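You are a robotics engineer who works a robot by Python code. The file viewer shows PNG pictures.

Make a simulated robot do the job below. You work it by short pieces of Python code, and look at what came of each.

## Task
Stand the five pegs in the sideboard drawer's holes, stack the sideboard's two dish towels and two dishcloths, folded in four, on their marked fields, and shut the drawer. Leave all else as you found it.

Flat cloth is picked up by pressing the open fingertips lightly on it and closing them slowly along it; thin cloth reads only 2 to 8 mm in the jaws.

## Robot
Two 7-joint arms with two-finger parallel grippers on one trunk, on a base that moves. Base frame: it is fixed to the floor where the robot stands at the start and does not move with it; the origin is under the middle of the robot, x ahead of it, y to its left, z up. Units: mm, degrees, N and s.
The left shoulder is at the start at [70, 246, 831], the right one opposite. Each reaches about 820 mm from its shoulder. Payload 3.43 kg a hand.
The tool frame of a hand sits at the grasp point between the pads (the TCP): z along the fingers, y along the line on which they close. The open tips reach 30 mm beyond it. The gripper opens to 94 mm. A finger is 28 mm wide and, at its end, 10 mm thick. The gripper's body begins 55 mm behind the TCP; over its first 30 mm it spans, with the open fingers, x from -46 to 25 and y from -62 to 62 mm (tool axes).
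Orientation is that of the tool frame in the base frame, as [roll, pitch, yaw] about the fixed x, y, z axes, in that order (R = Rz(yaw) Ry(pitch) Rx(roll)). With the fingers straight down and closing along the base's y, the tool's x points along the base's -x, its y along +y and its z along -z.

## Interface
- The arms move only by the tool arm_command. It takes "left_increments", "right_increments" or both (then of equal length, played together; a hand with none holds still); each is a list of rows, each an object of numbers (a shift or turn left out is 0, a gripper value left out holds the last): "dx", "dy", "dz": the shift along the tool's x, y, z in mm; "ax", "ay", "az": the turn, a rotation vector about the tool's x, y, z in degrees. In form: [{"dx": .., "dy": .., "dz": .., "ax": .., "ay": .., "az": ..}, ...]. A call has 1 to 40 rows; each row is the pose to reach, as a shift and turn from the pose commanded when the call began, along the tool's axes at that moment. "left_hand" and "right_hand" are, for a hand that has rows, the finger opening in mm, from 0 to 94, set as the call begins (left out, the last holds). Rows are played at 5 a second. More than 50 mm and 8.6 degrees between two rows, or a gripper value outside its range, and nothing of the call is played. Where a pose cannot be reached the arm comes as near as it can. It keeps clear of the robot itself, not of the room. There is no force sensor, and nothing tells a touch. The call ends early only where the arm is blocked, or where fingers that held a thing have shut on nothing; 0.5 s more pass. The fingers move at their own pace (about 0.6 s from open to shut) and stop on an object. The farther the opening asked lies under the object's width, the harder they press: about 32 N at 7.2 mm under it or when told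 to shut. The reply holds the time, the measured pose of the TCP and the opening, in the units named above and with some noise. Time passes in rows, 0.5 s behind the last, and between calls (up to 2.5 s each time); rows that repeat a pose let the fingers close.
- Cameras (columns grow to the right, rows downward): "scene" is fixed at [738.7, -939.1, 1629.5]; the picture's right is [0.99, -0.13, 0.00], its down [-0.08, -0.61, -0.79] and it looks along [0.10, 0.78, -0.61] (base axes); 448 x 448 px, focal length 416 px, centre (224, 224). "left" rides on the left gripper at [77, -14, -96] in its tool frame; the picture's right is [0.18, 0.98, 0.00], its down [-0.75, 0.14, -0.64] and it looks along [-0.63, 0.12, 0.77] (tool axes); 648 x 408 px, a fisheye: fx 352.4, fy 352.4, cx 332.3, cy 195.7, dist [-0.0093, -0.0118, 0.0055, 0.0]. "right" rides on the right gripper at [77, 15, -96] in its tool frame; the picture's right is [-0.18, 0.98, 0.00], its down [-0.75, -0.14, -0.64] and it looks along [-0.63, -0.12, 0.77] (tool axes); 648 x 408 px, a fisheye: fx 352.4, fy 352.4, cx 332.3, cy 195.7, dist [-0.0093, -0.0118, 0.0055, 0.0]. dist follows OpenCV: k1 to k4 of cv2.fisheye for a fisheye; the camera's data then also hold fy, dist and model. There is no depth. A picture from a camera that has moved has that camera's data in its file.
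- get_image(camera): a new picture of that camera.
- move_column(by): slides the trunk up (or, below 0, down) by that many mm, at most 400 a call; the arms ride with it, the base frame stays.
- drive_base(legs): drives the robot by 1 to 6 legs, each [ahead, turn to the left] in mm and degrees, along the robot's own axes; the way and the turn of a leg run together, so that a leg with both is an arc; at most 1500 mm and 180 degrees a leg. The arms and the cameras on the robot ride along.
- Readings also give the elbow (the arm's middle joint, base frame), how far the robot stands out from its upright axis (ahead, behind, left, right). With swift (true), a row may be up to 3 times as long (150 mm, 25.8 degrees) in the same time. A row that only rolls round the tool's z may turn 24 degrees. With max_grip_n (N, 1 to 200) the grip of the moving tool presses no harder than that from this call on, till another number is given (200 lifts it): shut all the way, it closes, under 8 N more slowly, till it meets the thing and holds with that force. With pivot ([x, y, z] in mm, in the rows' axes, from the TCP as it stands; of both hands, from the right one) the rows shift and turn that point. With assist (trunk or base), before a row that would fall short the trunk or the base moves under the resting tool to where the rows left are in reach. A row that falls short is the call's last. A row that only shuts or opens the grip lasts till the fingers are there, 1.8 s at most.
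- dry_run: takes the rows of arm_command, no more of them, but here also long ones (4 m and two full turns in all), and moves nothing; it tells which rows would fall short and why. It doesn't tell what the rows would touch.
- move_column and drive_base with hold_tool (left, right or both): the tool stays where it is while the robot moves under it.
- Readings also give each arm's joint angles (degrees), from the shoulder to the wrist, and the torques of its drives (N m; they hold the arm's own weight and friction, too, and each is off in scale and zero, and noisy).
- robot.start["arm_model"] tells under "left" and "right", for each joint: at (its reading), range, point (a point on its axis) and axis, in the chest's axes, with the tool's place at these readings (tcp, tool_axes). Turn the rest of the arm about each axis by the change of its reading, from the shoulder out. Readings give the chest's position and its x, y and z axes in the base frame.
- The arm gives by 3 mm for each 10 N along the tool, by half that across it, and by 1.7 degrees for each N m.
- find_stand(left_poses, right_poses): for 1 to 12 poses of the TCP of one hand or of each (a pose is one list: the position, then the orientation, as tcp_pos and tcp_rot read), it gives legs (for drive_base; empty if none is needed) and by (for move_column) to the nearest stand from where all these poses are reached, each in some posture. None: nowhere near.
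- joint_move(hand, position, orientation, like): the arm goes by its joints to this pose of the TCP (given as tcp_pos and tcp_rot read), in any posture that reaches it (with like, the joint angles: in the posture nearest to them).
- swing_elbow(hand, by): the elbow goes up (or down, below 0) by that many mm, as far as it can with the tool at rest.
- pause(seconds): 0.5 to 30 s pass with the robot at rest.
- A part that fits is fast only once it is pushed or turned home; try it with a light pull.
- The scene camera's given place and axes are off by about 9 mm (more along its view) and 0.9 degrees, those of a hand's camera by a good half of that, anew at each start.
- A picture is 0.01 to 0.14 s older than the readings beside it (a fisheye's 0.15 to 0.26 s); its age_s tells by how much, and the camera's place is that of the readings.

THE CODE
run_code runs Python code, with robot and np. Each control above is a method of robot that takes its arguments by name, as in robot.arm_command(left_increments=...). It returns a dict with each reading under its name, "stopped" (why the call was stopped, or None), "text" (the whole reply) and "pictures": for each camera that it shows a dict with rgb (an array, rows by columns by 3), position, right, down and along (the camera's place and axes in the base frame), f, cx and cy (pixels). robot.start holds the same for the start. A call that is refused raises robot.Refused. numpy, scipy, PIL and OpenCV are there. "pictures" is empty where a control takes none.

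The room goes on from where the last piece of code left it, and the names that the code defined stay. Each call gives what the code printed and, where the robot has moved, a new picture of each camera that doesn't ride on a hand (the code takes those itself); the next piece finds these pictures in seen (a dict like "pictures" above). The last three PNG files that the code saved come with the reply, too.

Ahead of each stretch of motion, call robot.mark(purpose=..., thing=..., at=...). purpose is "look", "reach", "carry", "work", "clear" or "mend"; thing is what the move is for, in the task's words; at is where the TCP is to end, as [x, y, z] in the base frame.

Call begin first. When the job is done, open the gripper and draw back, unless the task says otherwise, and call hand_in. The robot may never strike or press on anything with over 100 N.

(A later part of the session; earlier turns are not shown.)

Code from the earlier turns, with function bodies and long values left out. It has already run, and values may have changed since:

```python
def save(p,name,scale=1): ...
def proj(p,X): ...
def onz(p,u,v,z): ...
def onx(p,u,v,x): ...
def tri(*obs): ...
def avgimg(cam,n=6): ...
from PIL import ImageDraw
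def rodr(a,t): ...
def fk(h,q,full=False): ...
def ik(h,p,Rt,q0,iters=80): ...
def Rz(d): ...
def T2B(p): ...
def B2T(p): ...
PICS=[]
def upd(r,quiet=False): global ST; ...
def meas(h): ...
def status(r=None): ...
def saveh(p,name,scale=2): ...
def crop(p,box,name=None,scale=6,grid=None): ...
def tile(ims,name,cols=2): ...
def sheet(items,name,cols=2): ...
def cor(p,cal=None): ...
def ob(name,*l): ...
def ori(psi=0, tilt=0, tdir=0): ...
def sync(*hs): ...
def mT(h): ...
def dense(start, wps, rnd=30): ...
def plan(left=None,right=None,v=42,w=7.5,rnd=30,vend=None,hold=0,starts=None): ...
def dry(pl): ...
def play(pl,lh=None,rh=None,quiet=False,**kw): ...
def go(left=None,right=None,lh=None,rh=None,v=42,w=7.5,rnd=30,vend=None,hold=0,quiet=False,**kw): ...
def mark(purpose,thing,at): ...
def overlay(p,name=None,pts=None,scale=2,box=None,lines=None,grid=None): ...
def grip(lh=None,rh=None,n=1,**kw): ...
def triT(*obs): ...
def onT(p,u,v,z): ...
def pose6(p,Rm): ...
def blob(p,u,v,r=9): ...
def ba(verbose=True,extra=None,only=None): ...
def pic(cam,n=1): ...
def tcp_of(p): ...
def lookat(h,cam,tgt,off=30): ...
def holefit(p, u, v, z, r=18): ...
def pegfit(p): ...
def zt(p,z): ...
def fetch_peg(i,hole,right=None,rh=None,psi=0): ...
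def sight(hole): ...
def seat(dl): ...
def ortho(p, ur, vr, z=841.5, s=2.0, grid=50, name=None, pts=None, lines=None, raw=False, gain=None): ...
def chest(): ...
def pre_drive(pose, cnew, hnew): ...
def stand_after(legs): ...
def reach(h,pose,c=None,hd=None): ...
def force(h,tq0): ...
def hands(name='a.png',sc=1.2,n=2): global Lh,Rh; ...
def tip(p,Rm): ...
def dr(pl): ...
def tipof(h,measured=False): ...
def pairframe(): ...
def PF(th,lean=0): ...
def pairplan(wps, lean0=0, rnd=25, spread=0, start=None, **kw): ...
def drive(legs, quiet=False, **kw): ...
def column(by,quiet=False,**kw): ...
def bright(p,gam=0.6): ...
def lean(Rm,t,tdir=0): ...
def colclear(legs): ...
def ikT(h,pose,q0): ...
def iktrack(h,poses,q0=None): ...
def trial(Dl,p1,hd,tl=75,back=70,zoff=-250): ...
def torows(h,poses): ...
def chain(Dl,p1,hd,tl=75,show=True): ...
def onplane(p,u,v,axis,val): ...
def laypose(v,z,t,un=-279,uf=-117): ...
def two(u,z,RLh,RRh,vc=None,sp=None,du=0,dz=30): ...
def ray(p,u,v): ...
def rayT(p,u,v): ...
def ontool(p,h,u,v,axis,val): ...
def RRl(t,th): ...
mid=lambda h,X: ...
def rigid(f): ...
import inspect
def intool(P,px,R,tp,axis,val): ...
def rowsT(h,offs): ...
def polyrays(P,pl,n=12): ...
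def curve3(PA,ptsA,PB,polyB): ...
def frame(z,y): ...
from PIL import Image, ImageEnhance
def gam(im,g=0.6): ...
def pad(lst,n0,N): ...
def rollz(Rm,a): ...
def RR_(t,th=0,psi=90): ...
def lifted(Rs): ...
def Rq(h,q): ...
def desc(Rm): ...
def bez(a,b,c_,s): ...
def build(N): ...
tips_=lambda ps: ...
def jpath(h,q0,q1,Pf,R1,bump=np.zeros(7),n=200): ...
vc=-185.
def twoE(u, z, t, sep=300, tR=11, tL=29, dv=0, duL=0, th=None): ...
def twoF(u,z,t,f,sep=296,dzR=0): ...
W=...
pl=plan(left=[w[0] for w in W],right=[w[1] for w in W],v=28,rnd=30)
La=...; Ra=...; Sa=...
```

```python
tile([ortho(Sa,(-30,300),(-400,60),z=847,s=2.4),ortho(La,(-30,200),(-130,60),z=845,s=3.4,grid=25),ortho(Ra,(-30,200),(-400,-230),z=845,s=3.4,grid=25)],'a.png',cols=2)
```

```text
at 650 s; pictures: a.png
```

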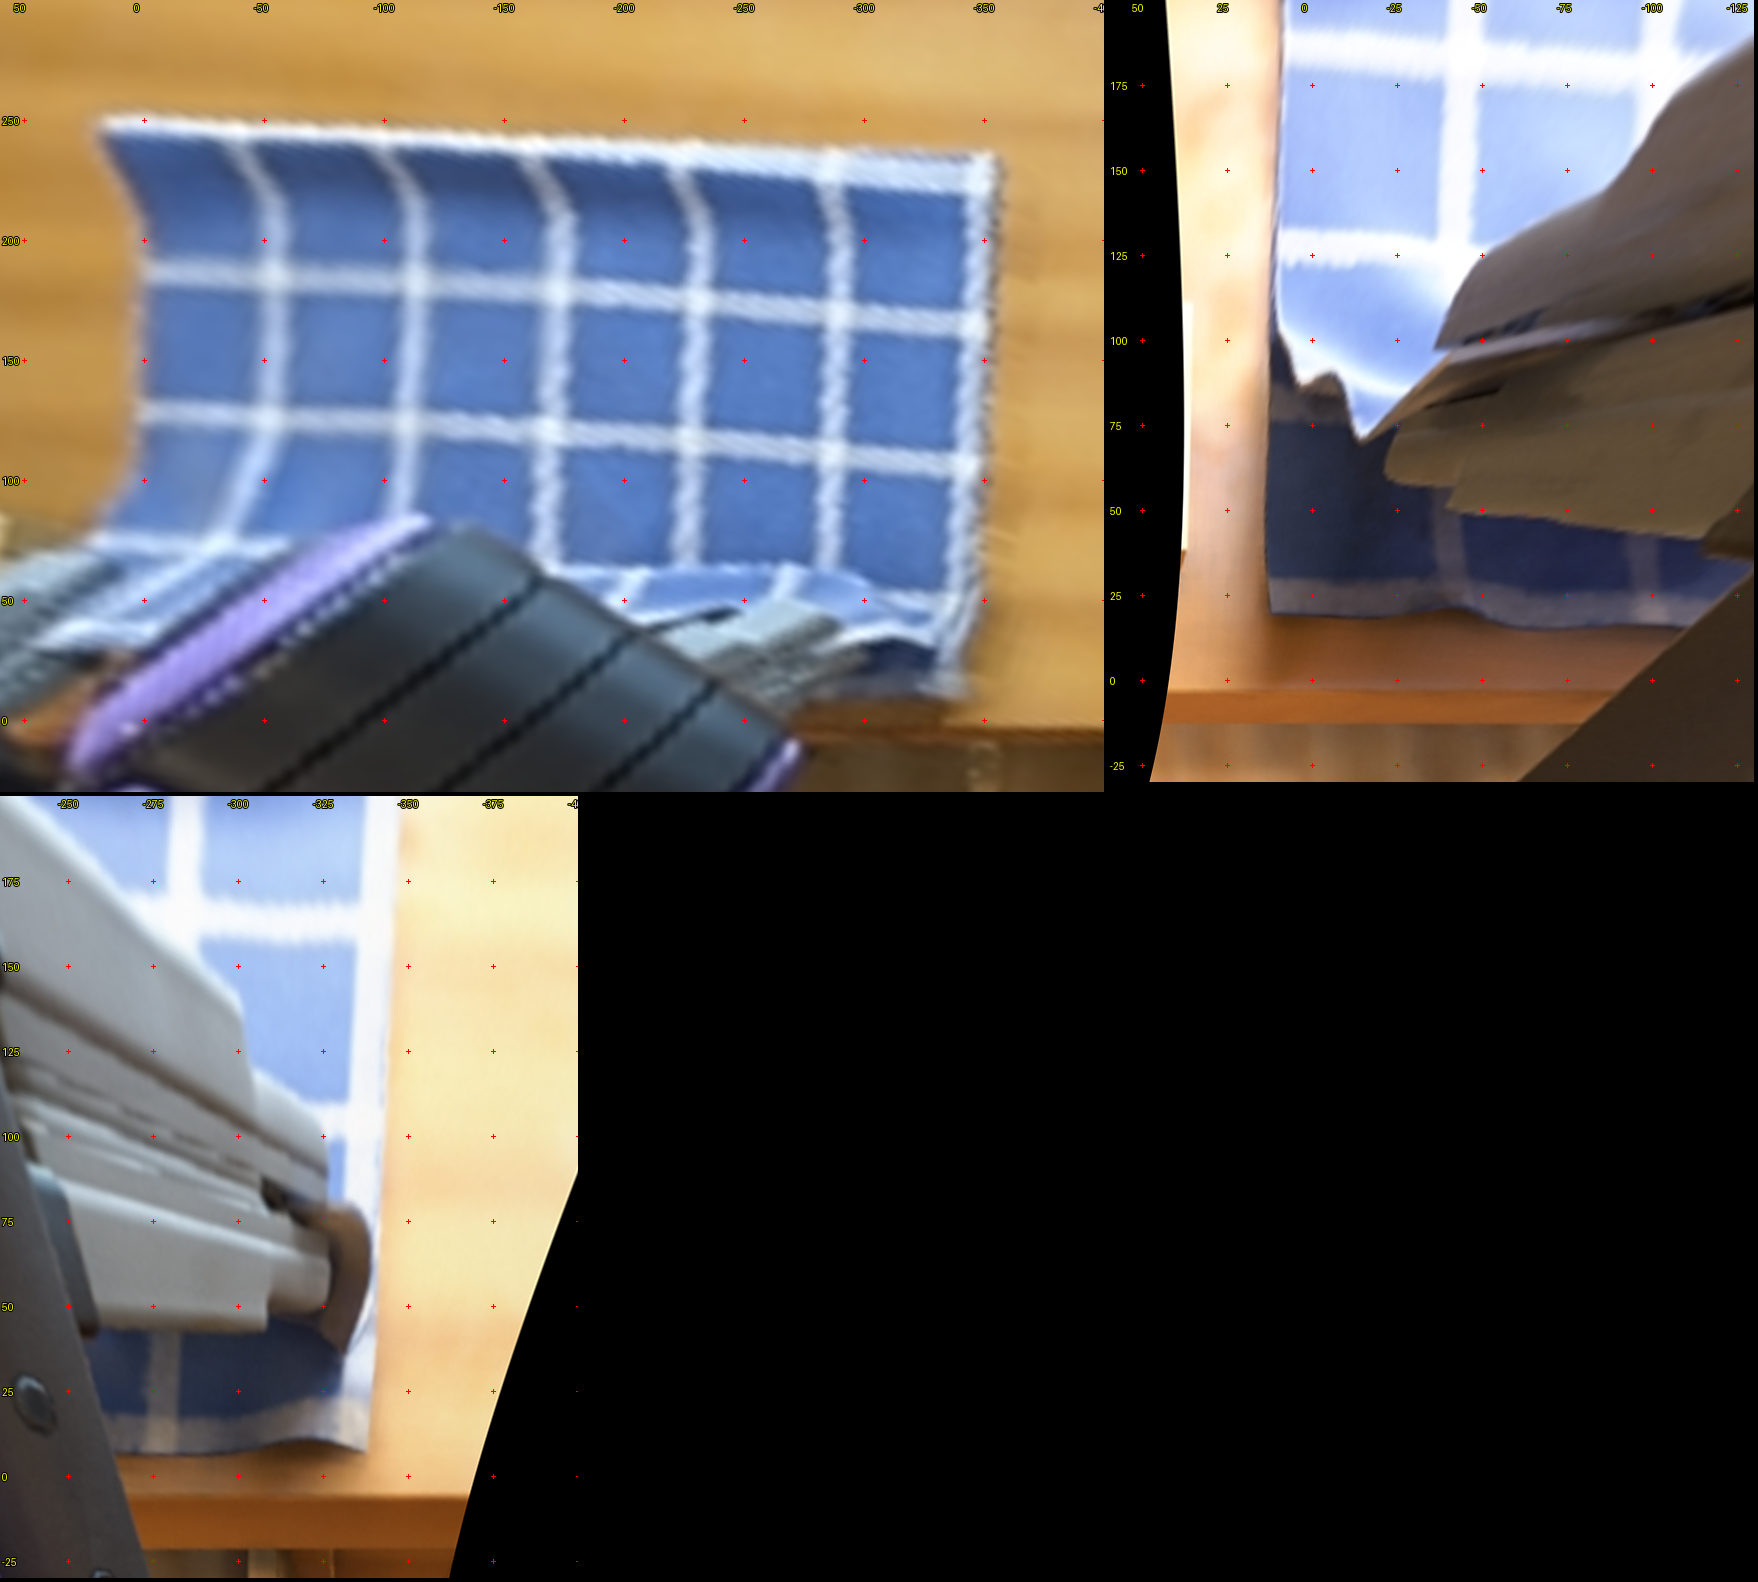

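```python
print(status())
```

```text
left T [ 29.5 -18.5 892.2] z [0.73, -0.02, -0.68] y [0.68, -0.02, 0.73] gap 6.4 q [89, 27, 44, 126, -140, -93, 65]
right T [  11.9 -303.8  896.1] z [0.67, -0.39, -0.63] y [-0.68, 0.02, -0.73] gap 2.0 q [73, 39, 57, 127, -33, 129, 160]
t 649.8 chest T [-376.9 -119.8 1253.4] hd 0.66
None
at 650 s; pictures: none, as the robot has not moved
```

```python
pS=pic('scene',4);pL=pic('left',2);pR=pic('right',2)
ortho(pS,(-100,560),(-480,460),z=845,s=1.2,name='a.png')
tile([Image.fromarray(gam(pL['rgb'],0.7)) if not isinstance(gam(pL['rgb'],0.7),Image.Image) else gam(pL['rgb'],0.7), Image.fromarray(gam(pR['rgb'],0.7)) if not isinstance(gam(pR['rgb'],0.7),Image.Image) else gam(pR['rgb'],0.7)],'b.png',2)
Image.fromarray(pS['rgb']).resize((1344,1344),Image.BICUBIC).save('c.png')
```

```text
at 650 s; pictures: a.png, b.png, c.png
```

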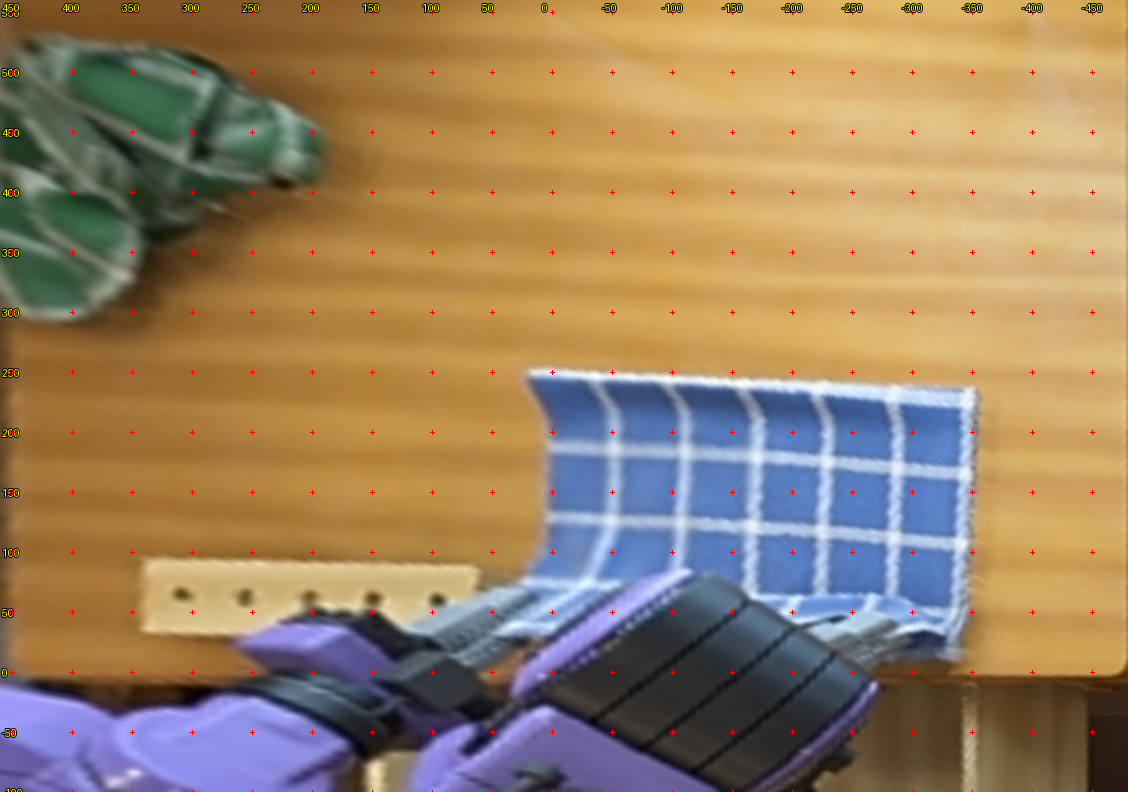

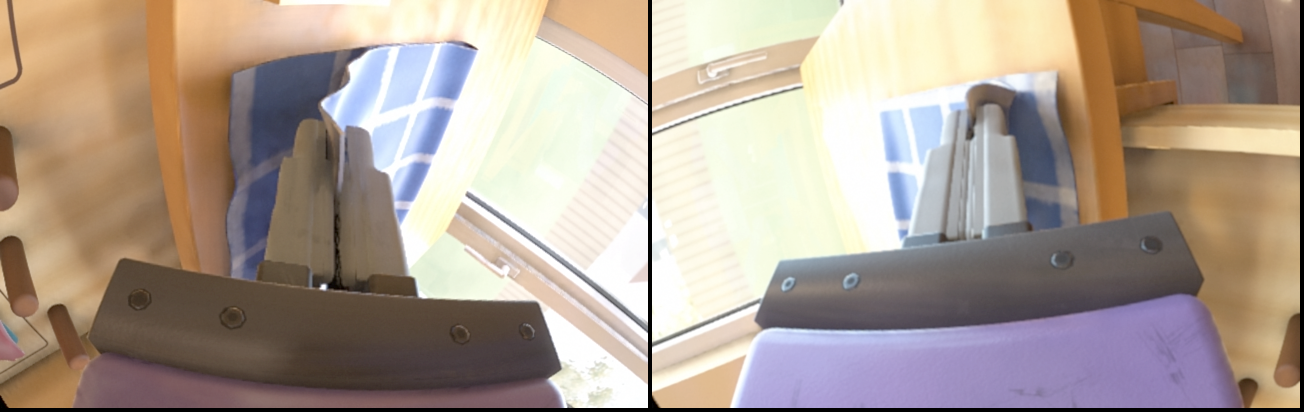

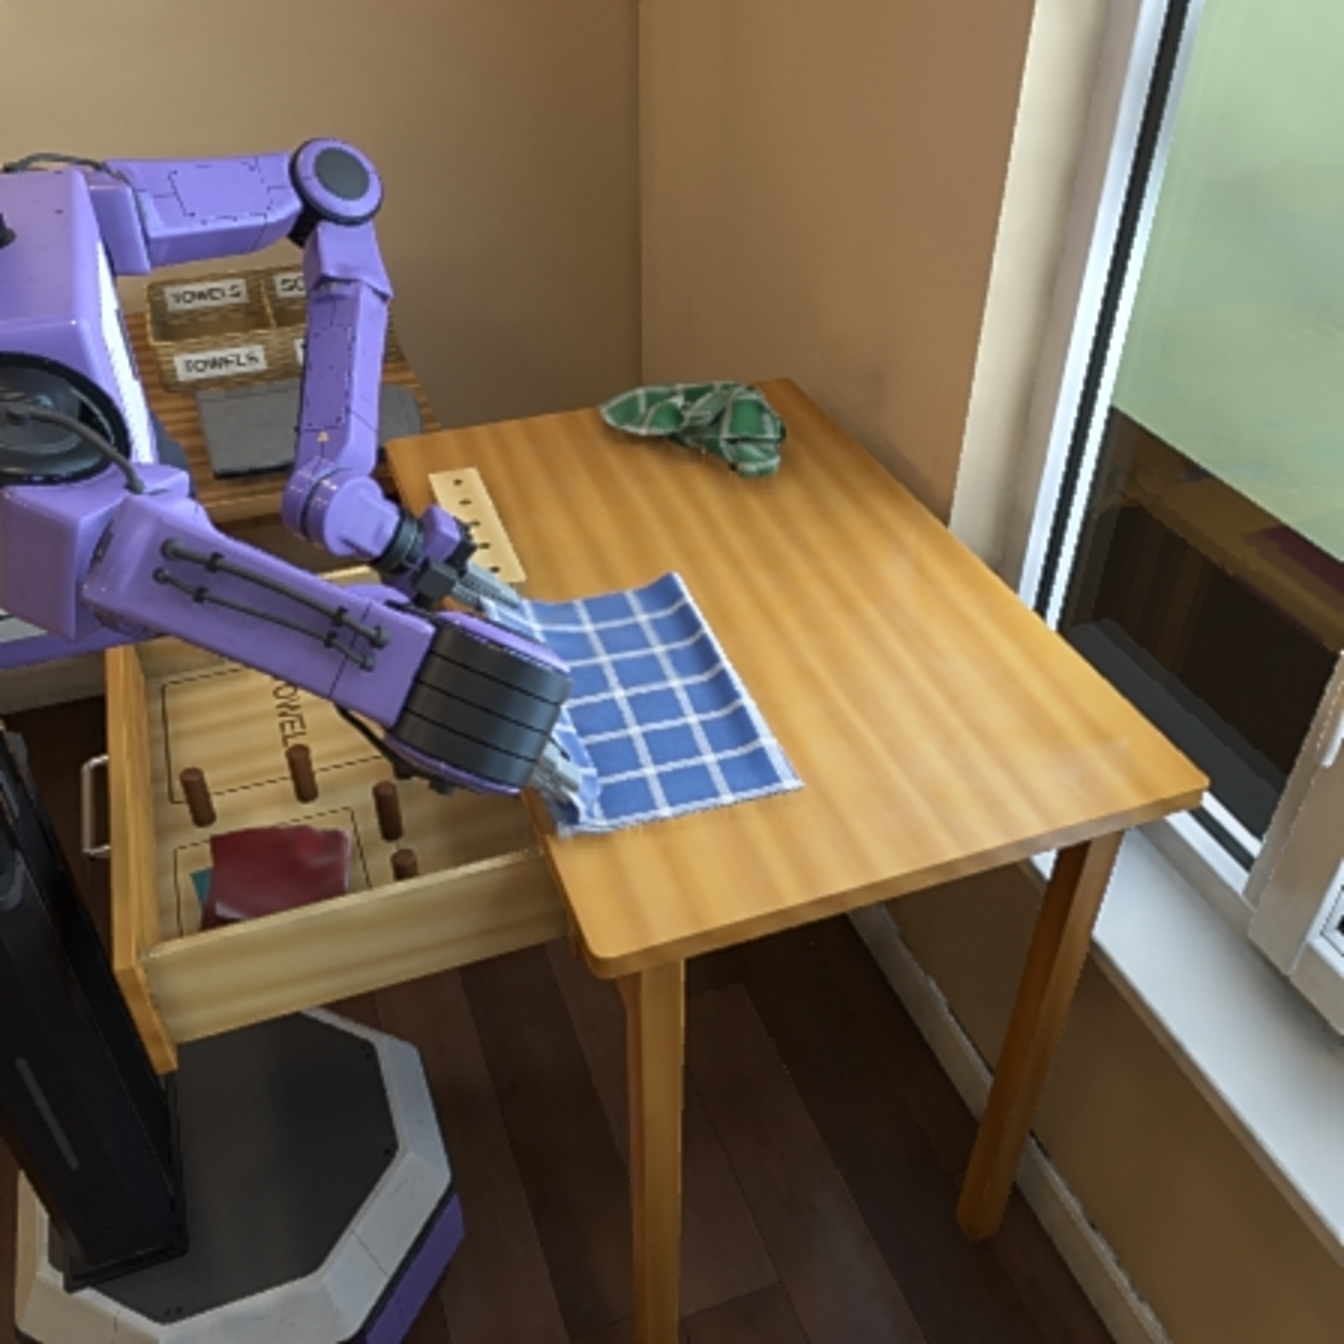

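```python
def twoG(u,z,t,dv,yaw,sep=296,dzR=0,**kw):
    a,b=twoE(u,z,t,sep=sep,dv=dv,**kw)
    Rr=Rz(yaw); cen=np.array([u,vc+dv,0])
    rot=lambda ps:(cen+Rr@(ps[0]-cen),Rr@ps[1])
    a,b=rot(a),rot(b)
    return a,(b[0]+[0,0,dzR],b[1])
W=[twoG(110,992,40,16,-1.2),twoG(205,1088,33,12,-0.7),twoG(252,1088,31,10,-0.5),twoG(190,1036,35,13,-0.5),twoG(150,997,38,14,-0.5)]
pl=plan([w[0] for w in W],[w[1] for w in W],v=30,rnd=25)
ok=dr(pl)
print(iktrack('right',pl['right'][::3]))
```

```text
17 rows: every row is in reach
[([74, 40, 59, 128, -31, 129, 158], 0), ([81, 45, 70, 128, -15, 124, 148], 0), ([87, 45, 80, 121, 1, 120, 136], 0), ([92, 41, 86, 107, 13, 118, 122], 0), ([88, 41, 85, 105, 11, 115, 125], 0), ([84, 44, 80, 117, 1, 116, 136], 0)]
at 650 s; pictures: scene
```

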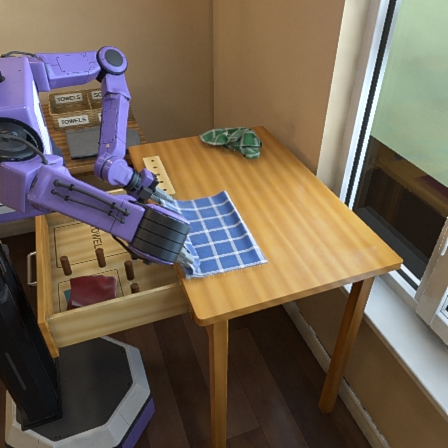

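```python
mark('mend','blue dish towel',W[2][0][0])
go([w[0] for w in W[:3]],[w[1] for w in W[:3]],v=30,rnd=25)
pS=pic('scene',4);pL=pic('left',2);pR=pic('right',2)
ortho(pS,(-60,400),(-440,120),z=842,s=1.8,name='a.png')
tile([gam(pL['rgb'],0.8),gam(pR['rgb'],0.8)],'b.png',2)
```

```text
left T [ 252.8  -27.3 1087.8] z [0.52, -0.0, -0.86] y [0.86, -0.0, 0.52] gap 6.4 q [110, 24, 63, 88, -81, -69, -3]
right T [ 243.5 -312.5 1102.8] z [0.48, -0.38, -0.79] y [-0.85, 0.0, -0.52] gap 2.0 q [91, 36, 88, 93, 16, 114, 116]
t 653.0 chest T [-376.8 -119.9 1254. ] hd 0.66
rows 13 err {'left': array([ 0.1, -0.3, -1.1]), 'right': array([ 1.4, -0.8,  0.4])} {'left': np.float64(0.2), 'right': np.float64(0.43)}
at 653 s; pictures: scene, a.png, b.png
```

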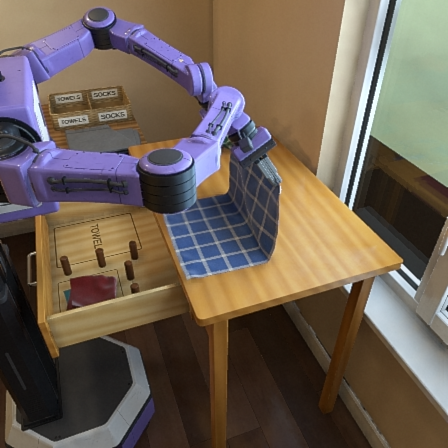

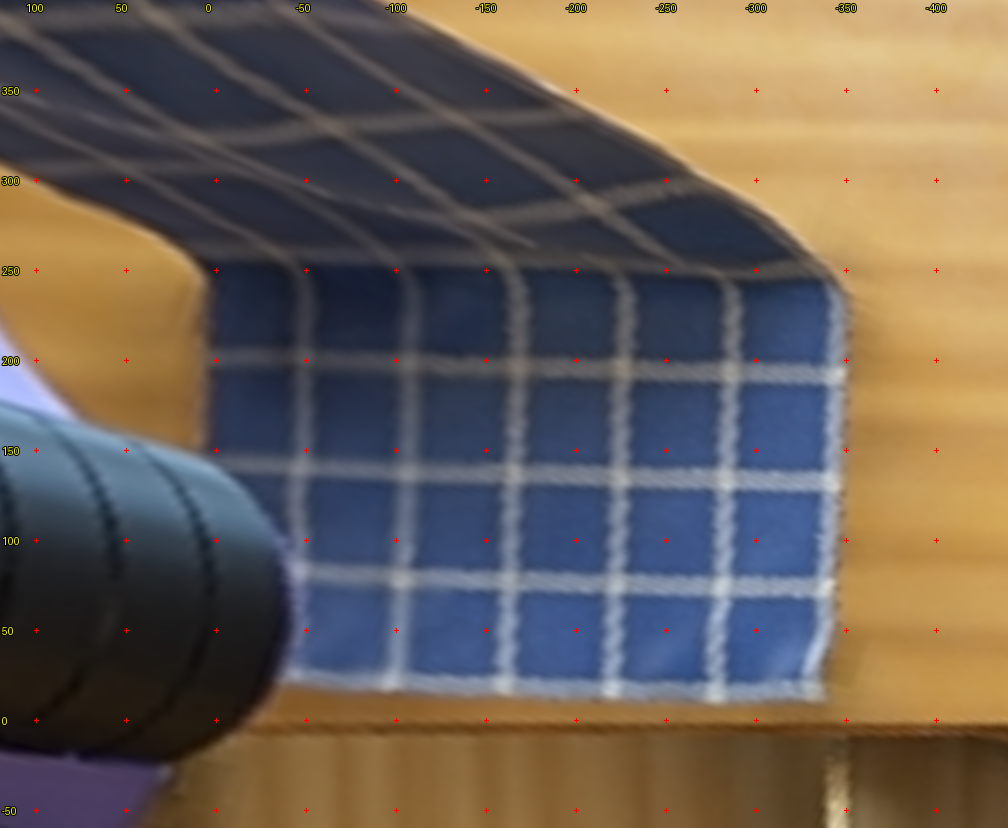

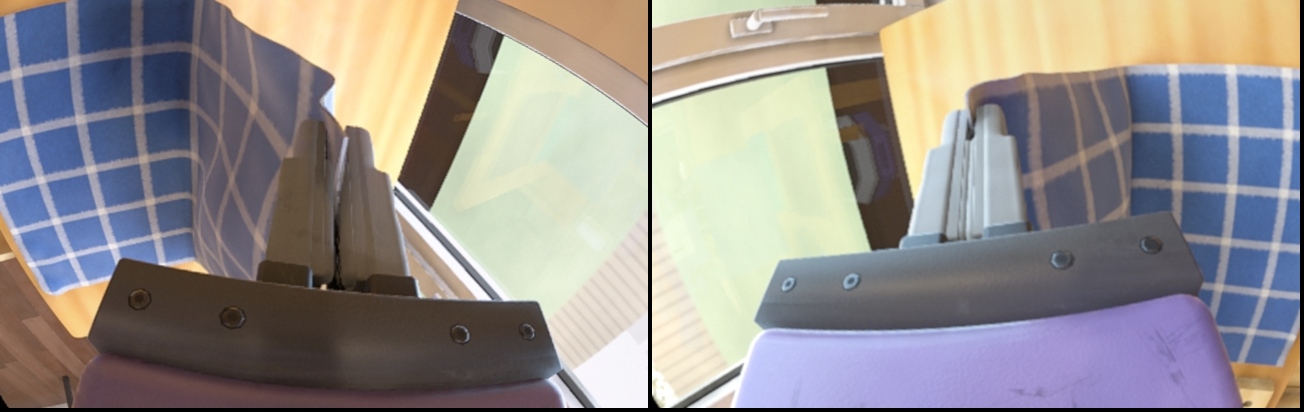

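```python
W2=[twoG(193,1036,35,13,-0.5),twoG(138,982,38,15,-0.6)]
mark('work','blue dish towel',W2[-1][0][0])
go([w[0] for w in W2],[w[1] for w in W2],v=24,rnd=25)
pS=pic('scene',4);pL=pic('left',2);pR=pic('right',2)
ortho(pS,(-60,400),(-440,120),z=845,s=1.8,name='a.png')
tile([gam(pL['rgb'],0.8),gam(pR['rgb'],0.8)],'b.png',2)
crop(pS,(140,140,320,320),'c.png',6)
```

```text
left T [139.2 -22.3 982.4] z [0.61, -0.0, -0.79] y [0.79, -0.0, 0.61] gap 6.4 q [106, 30, 52, 116, -114, -70, 34]
right T [ 128.  -307.7  995.6] z [0.57, -0.38, -0.73] y [-0.79, 0.01, -0.61] gap 2.0 q [82, 45, 77, 119, -3, 116, 140]
t 655.4 chest T [-376.6 -119.5 1253.7] hd 0.66
rows 9 err {'left': array([ 0.2, -0.3, -0.4]), 'right': array([ 1.8, -1. ,  0.3])} {'left': np.float64(0.32), 'right': np.float64(0.23)}
at 655 s; pictures: scene, a.png, b.png, c.png
```

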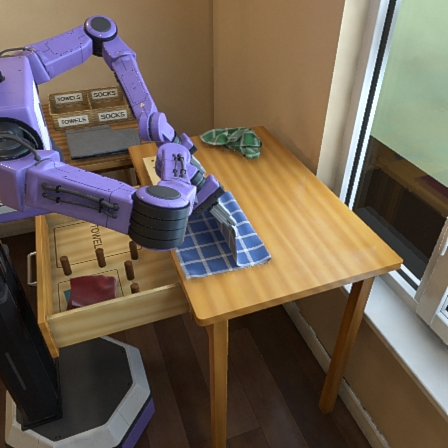

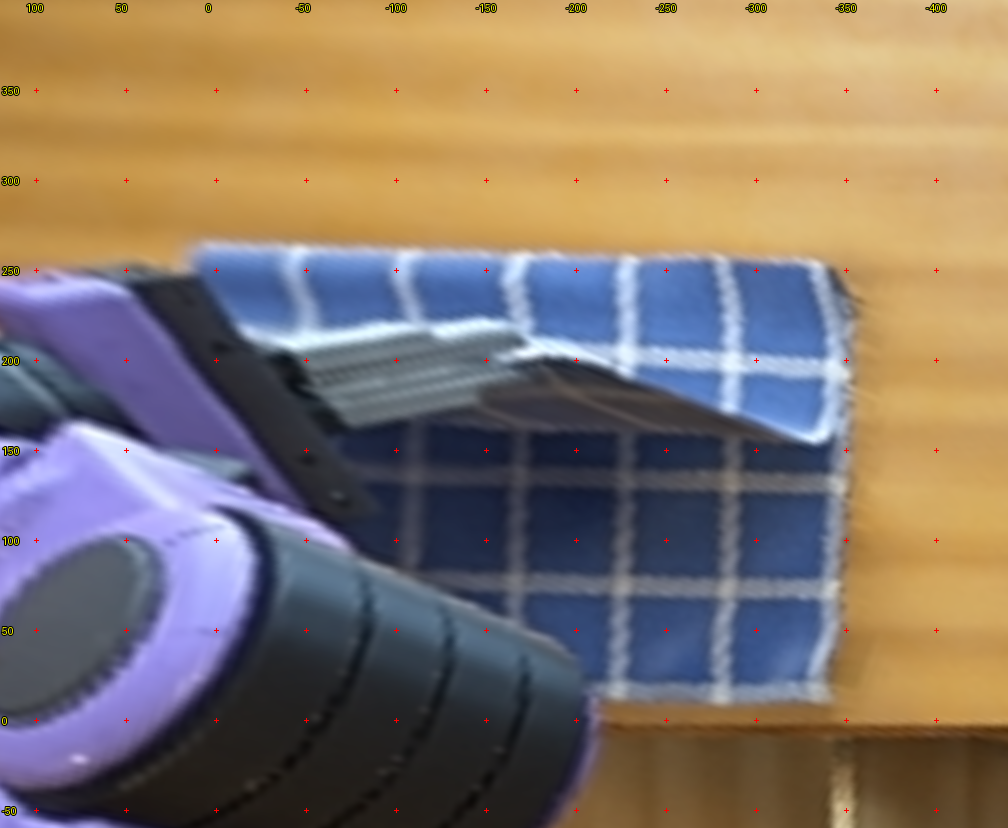

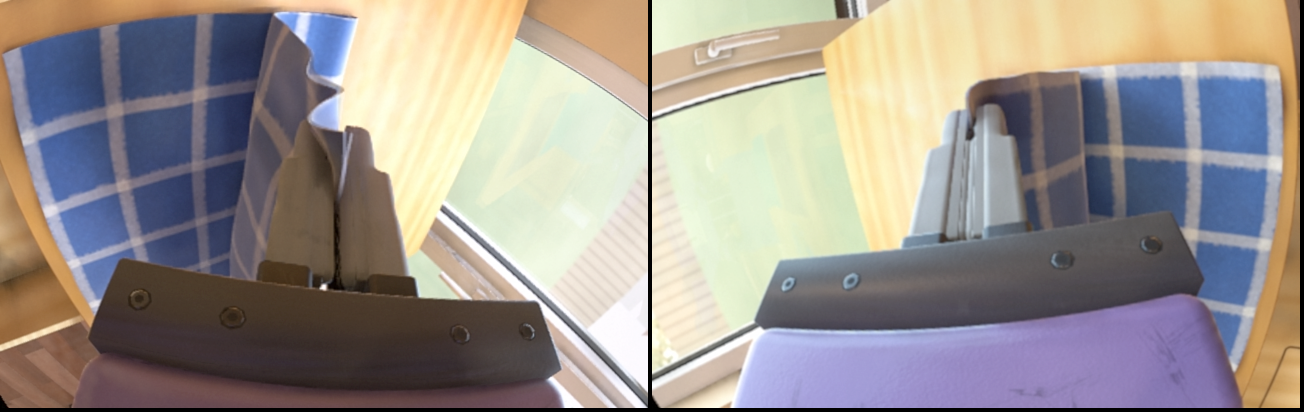

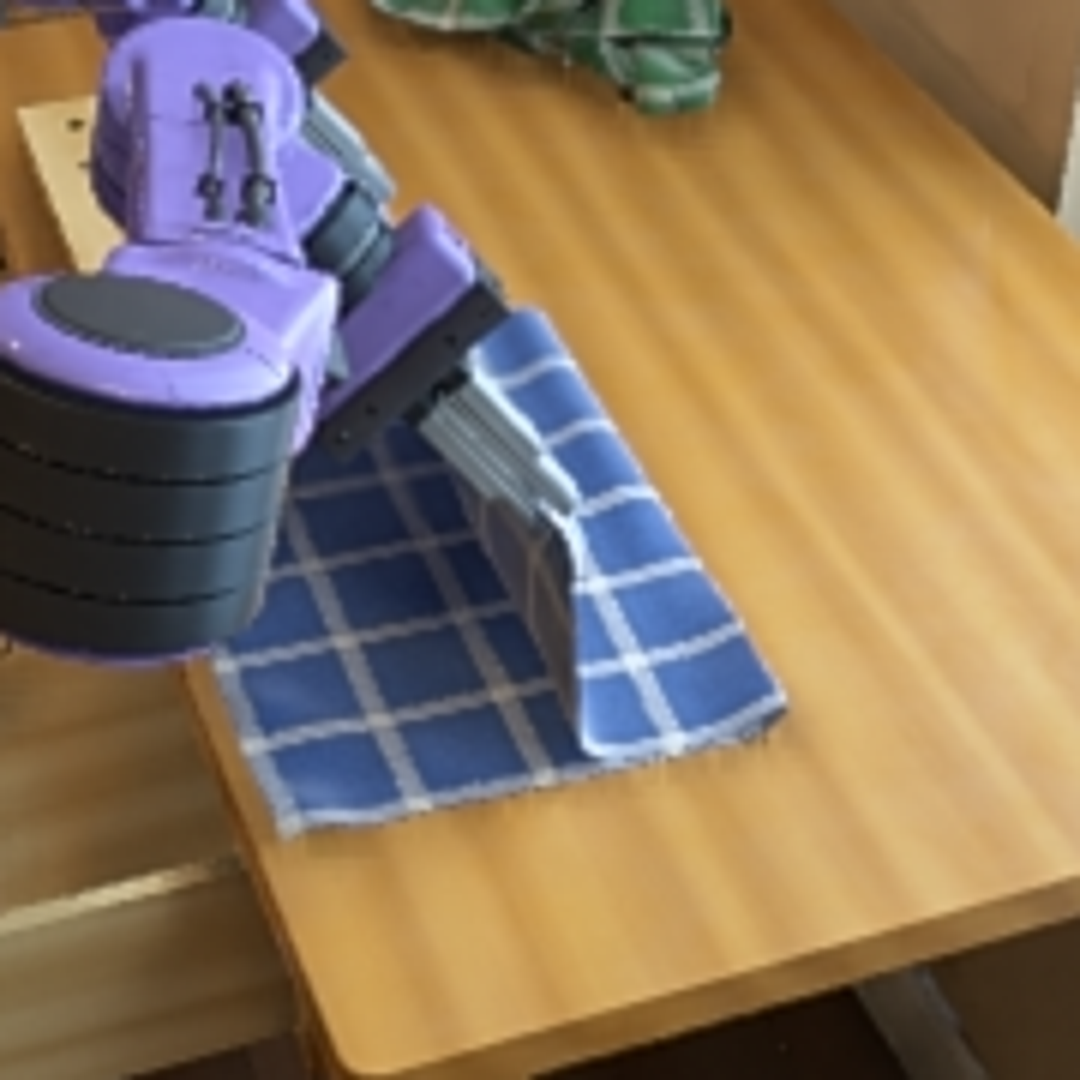

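```python
W3=[twoG(74,918,43,17,-1.2,dzR=-4),twoG(15,881,46,19,-1.7,dzR=-9)]
for w in W3: print(tips_(w[0]),tips_(w[1]))
pl=plan([w[0] for w in W3],[w[1] for w in W3],v=24,rnd=25)
dr(pl)
tr=iktrack('right',pl['right']);print(tr[::2],tr[-1])
tl=iktrack('left',pl['left']);print(tl[::2],tl[-1])
W4=[twoG(-14,886,38,19,-1.7,dzR=-7),twoG(5,940,22,19,-1.7)]
pl2=plan([w[0] for w in W4],[w[1] for w in W4],v=24,rnd=15,starts={'left':W3[-1][0],'right':W3[-1][1]})
tr2=iktrack('right',pl2['right'],np.array(tr[-1][0],float));print(tr2)
tl2=iktrack('left',pl2['left'],np.array(tl[-1][0],float));print(tl2)
# on to second-fold pinch
PN=tip([55,-168,880],ori(0,0,0));PF=tip([212,-173,880],ori(180,0,0))
pl3=plan([PN],[tip([120,-270,960],ori(135,8,0)),PF],starts={'left':W4[-1][0],'right':W4[-1][1]})
print(iktrack('right',pl3['right'],np.array(tr2[-1][0],float)))
print(iktrack('left',pl3['left'],np.array(tl2[-1][0],float)))
```

```text
[ 96.9 -20.4 896.8] [  78.4 -316.1  906. ]
[ 40.2 -18.7 860.9] [  18.5 -314.2  864.4]
10 rows: every row is in reach
[([81, 45, 76, 120, -4, 117, 141], 0), ([79, 45, 72, 123, -11, 118, 147], 0), ([76, 43, 67, 125, -19, 121, 153], 0), ([73, 41, 61, 126, -27, 125, 157], 0), ([71, 39, 57, 127, -32, 129, 160], 0)] ([71, 38, 56, 127, -34, 130, 161], 0)
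[([106, 30, 52, 117, -117, -71, 36], 0), ([102, 29, 50, 120, -124, -74, 44], 0), ([97, 28, 47, 123, -132, -80, 52], 0), ([92, 27, 45, 125, -137, -87, 60], 0), ([88, 27, 44, 126, -140, -93, 65], 0)] ([87, 26, 43, 126, -141, -94, 66], 0)
[([71, 39, 57, 129, -31, 130, 160], 0), ([72, 41, 59, 132, -26, 130, 157], 0), ([74, 44, 65, 134, -16, 128, 152], 0), ([75, 46, 69, 134, -8, 127, 147], 0), ([77, 47, 72, 134, -2, 128, 144], 0), ([77, 47, 74, 134, 1, 128, 141], 0)]
[([88, 27, 44, 128, -138, -93, 65], 0), ([90, 28, 45, 131, -133, -90, 62], 0), ([96, 30, 47, 132, -124, -83, 54], 0), ([100, 31, 49, 132, -116, -78, 47], 0), ([102, 32, 50, 131, -110, -76, 41], 0), ([104, 33, 51, 131, -106, -74, 38], 0)]
[([77, 48, 76, 133, 3, 125, 138], 0), ([77, 49, 78, 132, 7, 120, 133], 0), ([77, 50, 80, 130, 12, 115, 126], 0), ([77, 51, 83, 127, 18, 110, 119], 0), ([78, 51, 85, 124, 24, 106, 111], 0), ([78, 50, 87, 121, 30, 102, 103], 0), ([79, 49, 88, 116, 36, 99, 94], 0), ([79, 48, 89, 112, 41, 97, 85], 0), ([80, 44, 88, 106, 45, 96, 76], 0), ([80, 40, 88, 100, 47, 95, 68], 0), ([79, 35, 87, 93, 49, 93, 60], 0), ([79, 30, 86, 86, 51, 92, 51], 0), ([79, 24, 85, 77, 53, 91, 41], 0), ([78, 19, 84, 70, 55, 90, 33], 0), ([78, 15, 83, 63, 57, 90, 26], 0), ([77, 13, 83, 60, 58, 90, 22], 0)]
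[([103, 31, 52, 129, -105, -75, 41], 0), ([102, 29, 53, 127, -102, -76, 45], 0), ([101, 26, 54, 124, -98, -77, 51], 0), ([101, 24, 56, 121, -95, -77, 56], 0), ([100, 22, 57, 118, -91, -78, 61], 0), ([99, 19, 58, 115, -88, -78, 66], 0), ([98, 17, 59, 112, -85, -78, 70], 0), ([97, 15, 60, 109, -82, -78, 75], 0), ([96, 13, 60, 105, -79, -78, 79], 0), ([96, 12, 61, 102, -76, -77, 83], 0), ([95, 10, 62, 99, -74, -77, 87], 0), ([94, 8, 62, 96, -72, -77, 91], 0), ([93, 7, 62, 93, -69, -76, 95], 0), ([92, 5, 63, 90, -68, -75, 99], 0), ([92, 4, 63, 88, -67, -75, 101], 0), ([92, 4, 63, 87, -66, -75, 102], 0)]
at 658 s; pictures: scene
```

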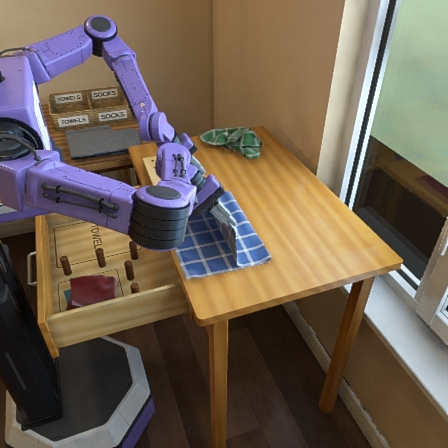

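```python
mark('work','blue dish towel',W3[-1][0][0])
play(pl)
pS=pic('scene',4);pL=pic('left',2);pR=pic('right',2)
ortho(pS,(-60,400),(-440,120),z=845,s=1.8,name='a.png')
tile([gam(pL['rgb'],0.8),gam(pR['rgb'],0.8)],'b.png',2)
```

```text
left T [ 19.1 -18.4 881.4] z [0.72, -0.02, -0.69] y [0.69, -0.02, 0.72] gap 6.4 q [87, 27, 44, 126, -140, -94, 66]
right T [   1.6 -303.2  883.1] z [0.66, -0.4, -0.64] y [-0.7, 0.01, -0.72] gap 2.0 q [70, 39, 57, 126, -34, 130, 160]
t 660.4 chest T [-376.7 -119.5 1253.2] hd 0.66
rows 10 err {'left': array([ 0.4, -0.3, -0.3]), 'right': array([ 2.8, -0.9, -0.6])} {'left': np.float64(0.2), 'right': np.float64(0.47)}
at 661 s; pictures: scene, a.png, b.png
```

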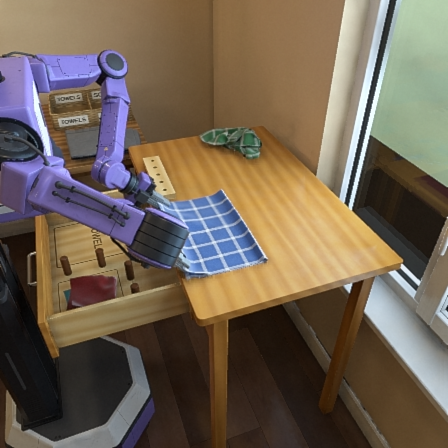

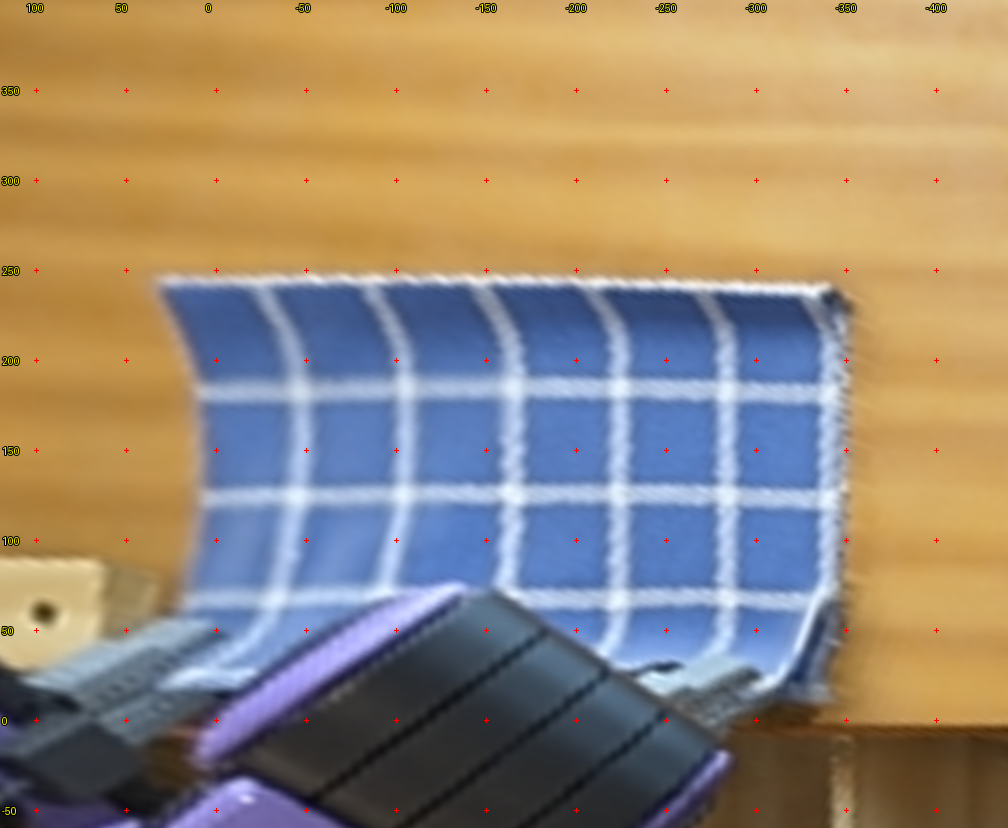

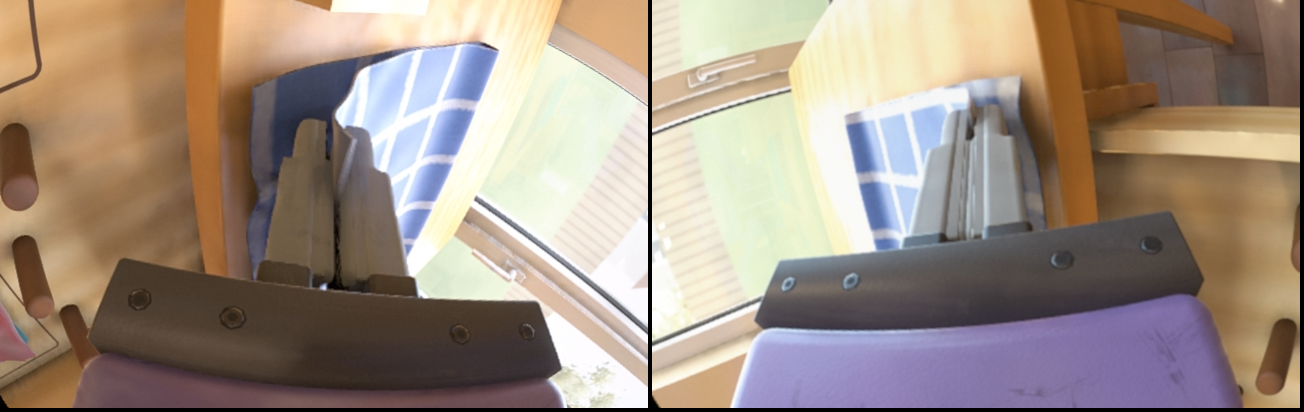

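```python
print(len(PICS))
ids=[p['id'] for p in PICS if p['cam']=='scene'][-16:]
print(ids)
ims=[]
for i in ids:
    im=crop(PICS[i],(110,40,330,300),None,2.2);ImageDraw.Draw(im).text((4,4),str(i),fill=(255,255,0));ims.append(im)
tile(ims[:8],'a.png',4);tile(ims[8:],'b.png',4)
```

```text
485
[430, 433, 436, 438, 440, 443, 451, 454, 463, 466, 469, 472, 473, 476, 479, 482]
at 661 s; pictures: a.png, b.png
```

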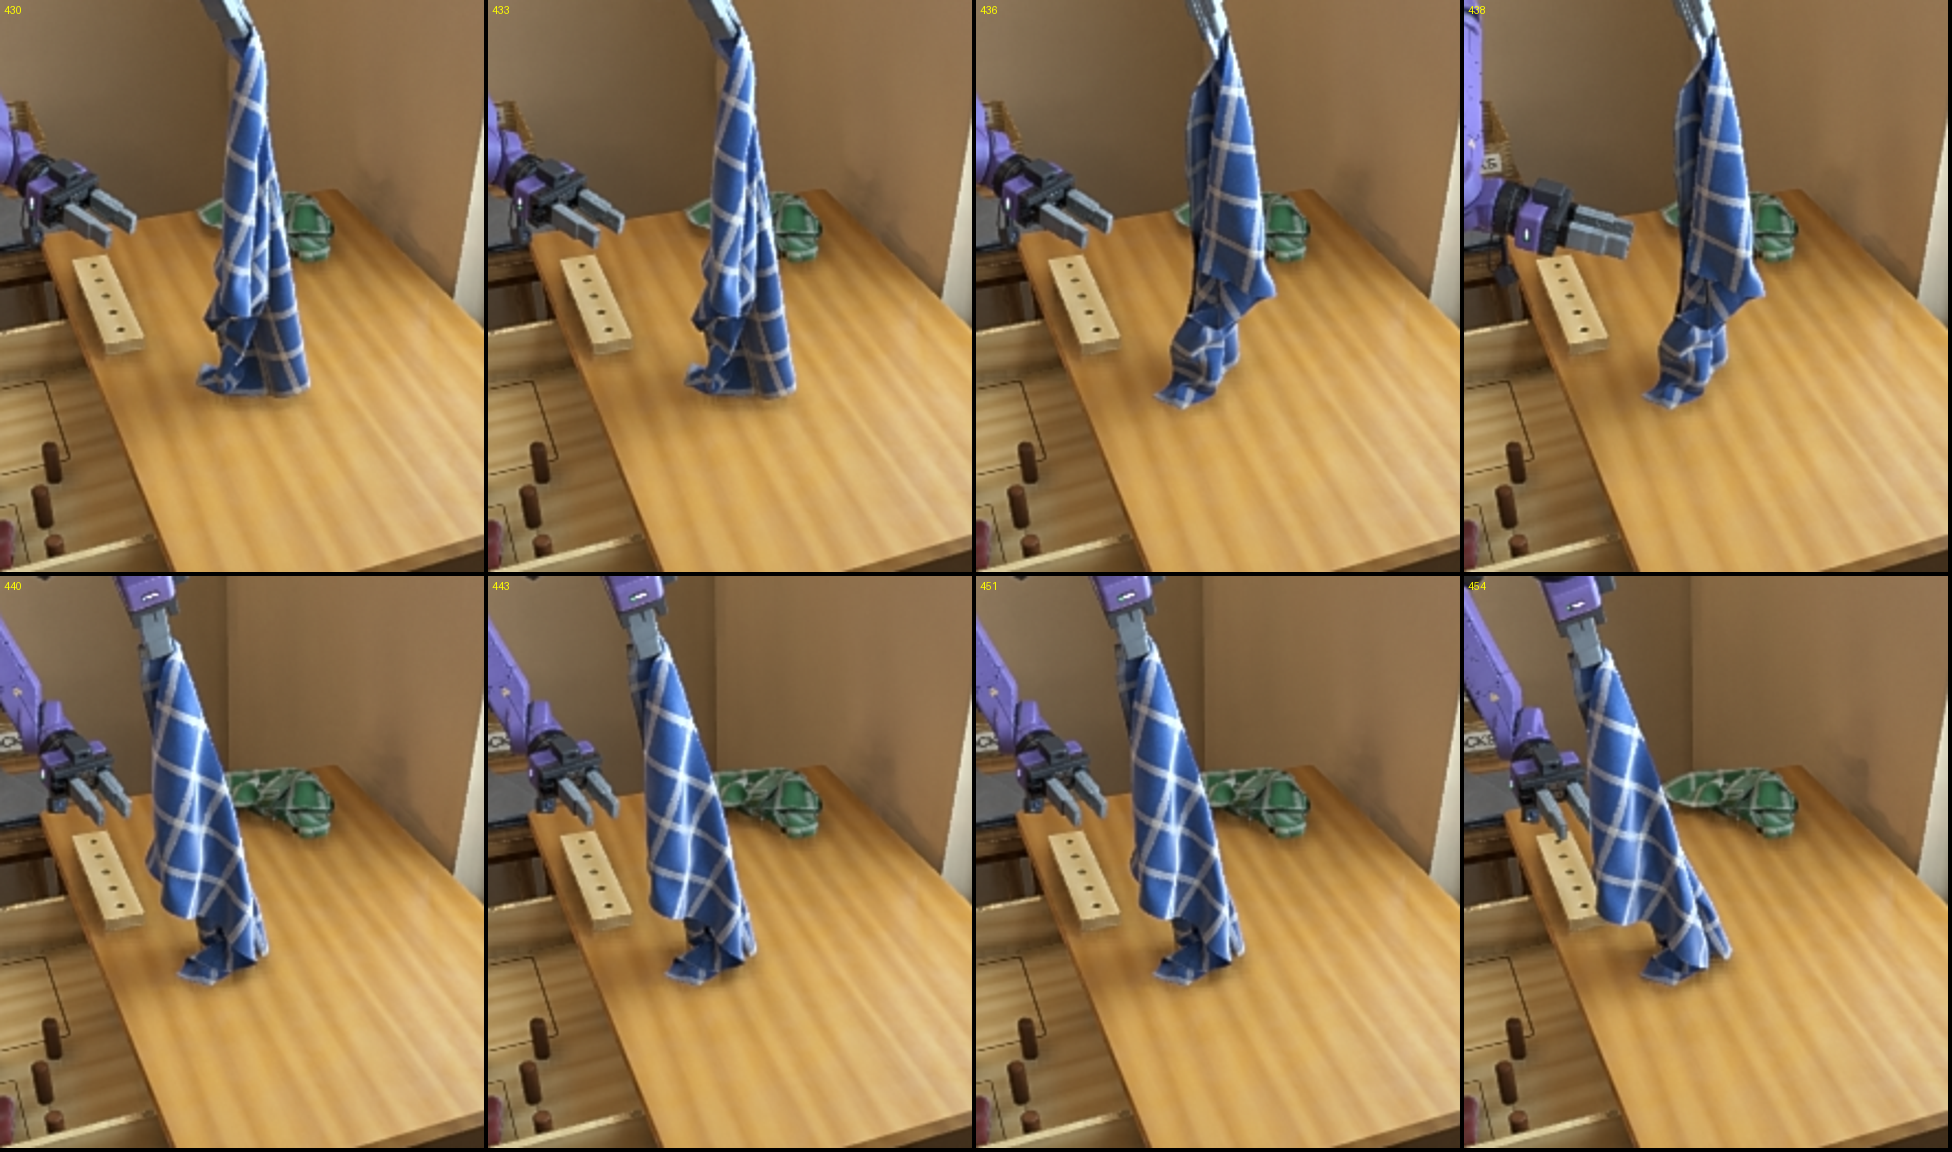

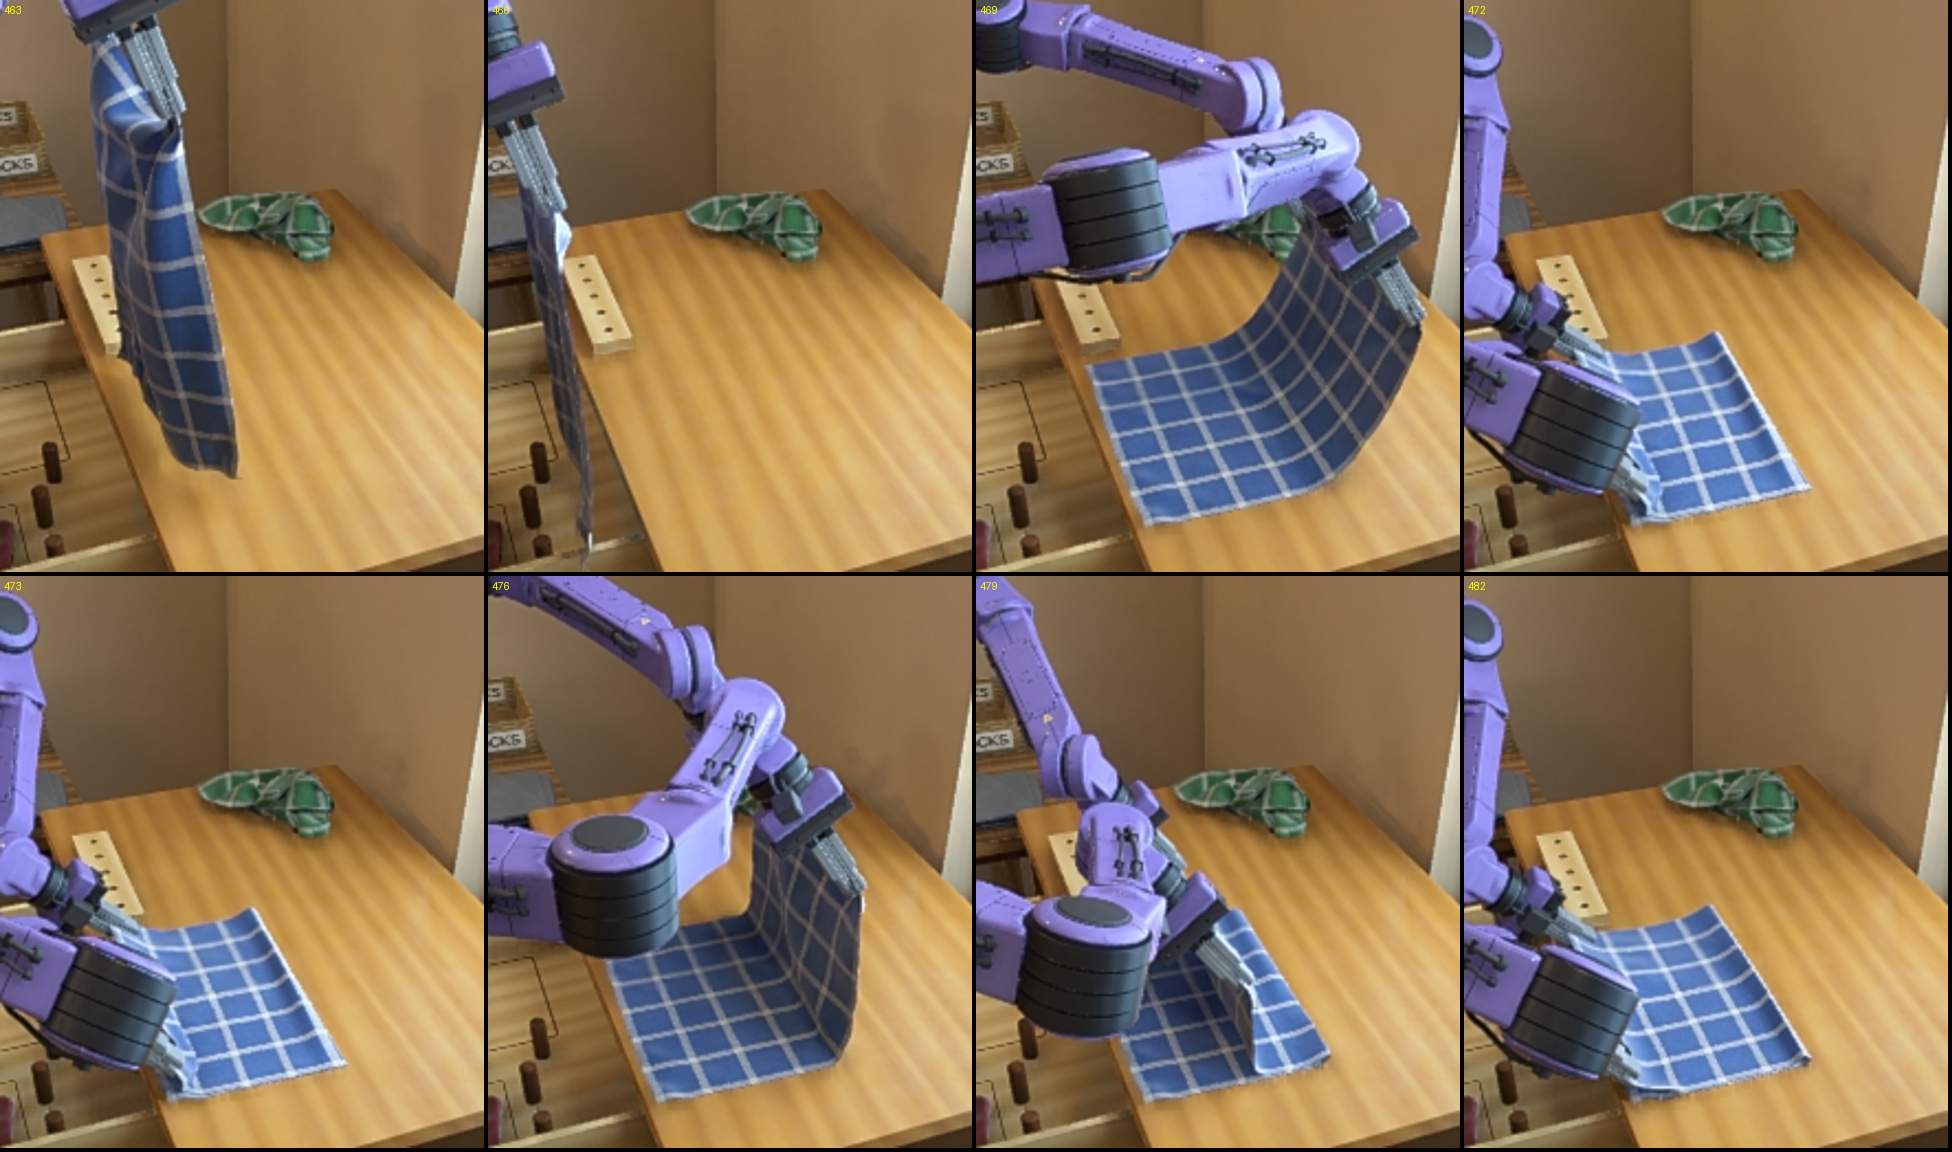

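```python
ims=[]
for i in range(455,469):
    p=PICS[i]
    if p['cam']=='scene': continue
    im=gam(p['rgb'],0.7);ImageDraw.Draw(im).text((4,4),str(i)+p['cam'],fill=(255,255,0));ims.append(im)
tile(ims[:12],'a.png',3)
tile([gam(crop(PICS[482],(145,175,205,225),None,12),0.8),gam(crop(PICS[482],(160,240,220,290),None,12),0.8),gam(crop(PICS[473],(145,175,205,225),None,12),0.8),gam(crop(PICS[473],(160,240,220,290),None,12),0.8)],'b.png',2)
```

```text
at 661 s; pictures: a.png, b.png
```

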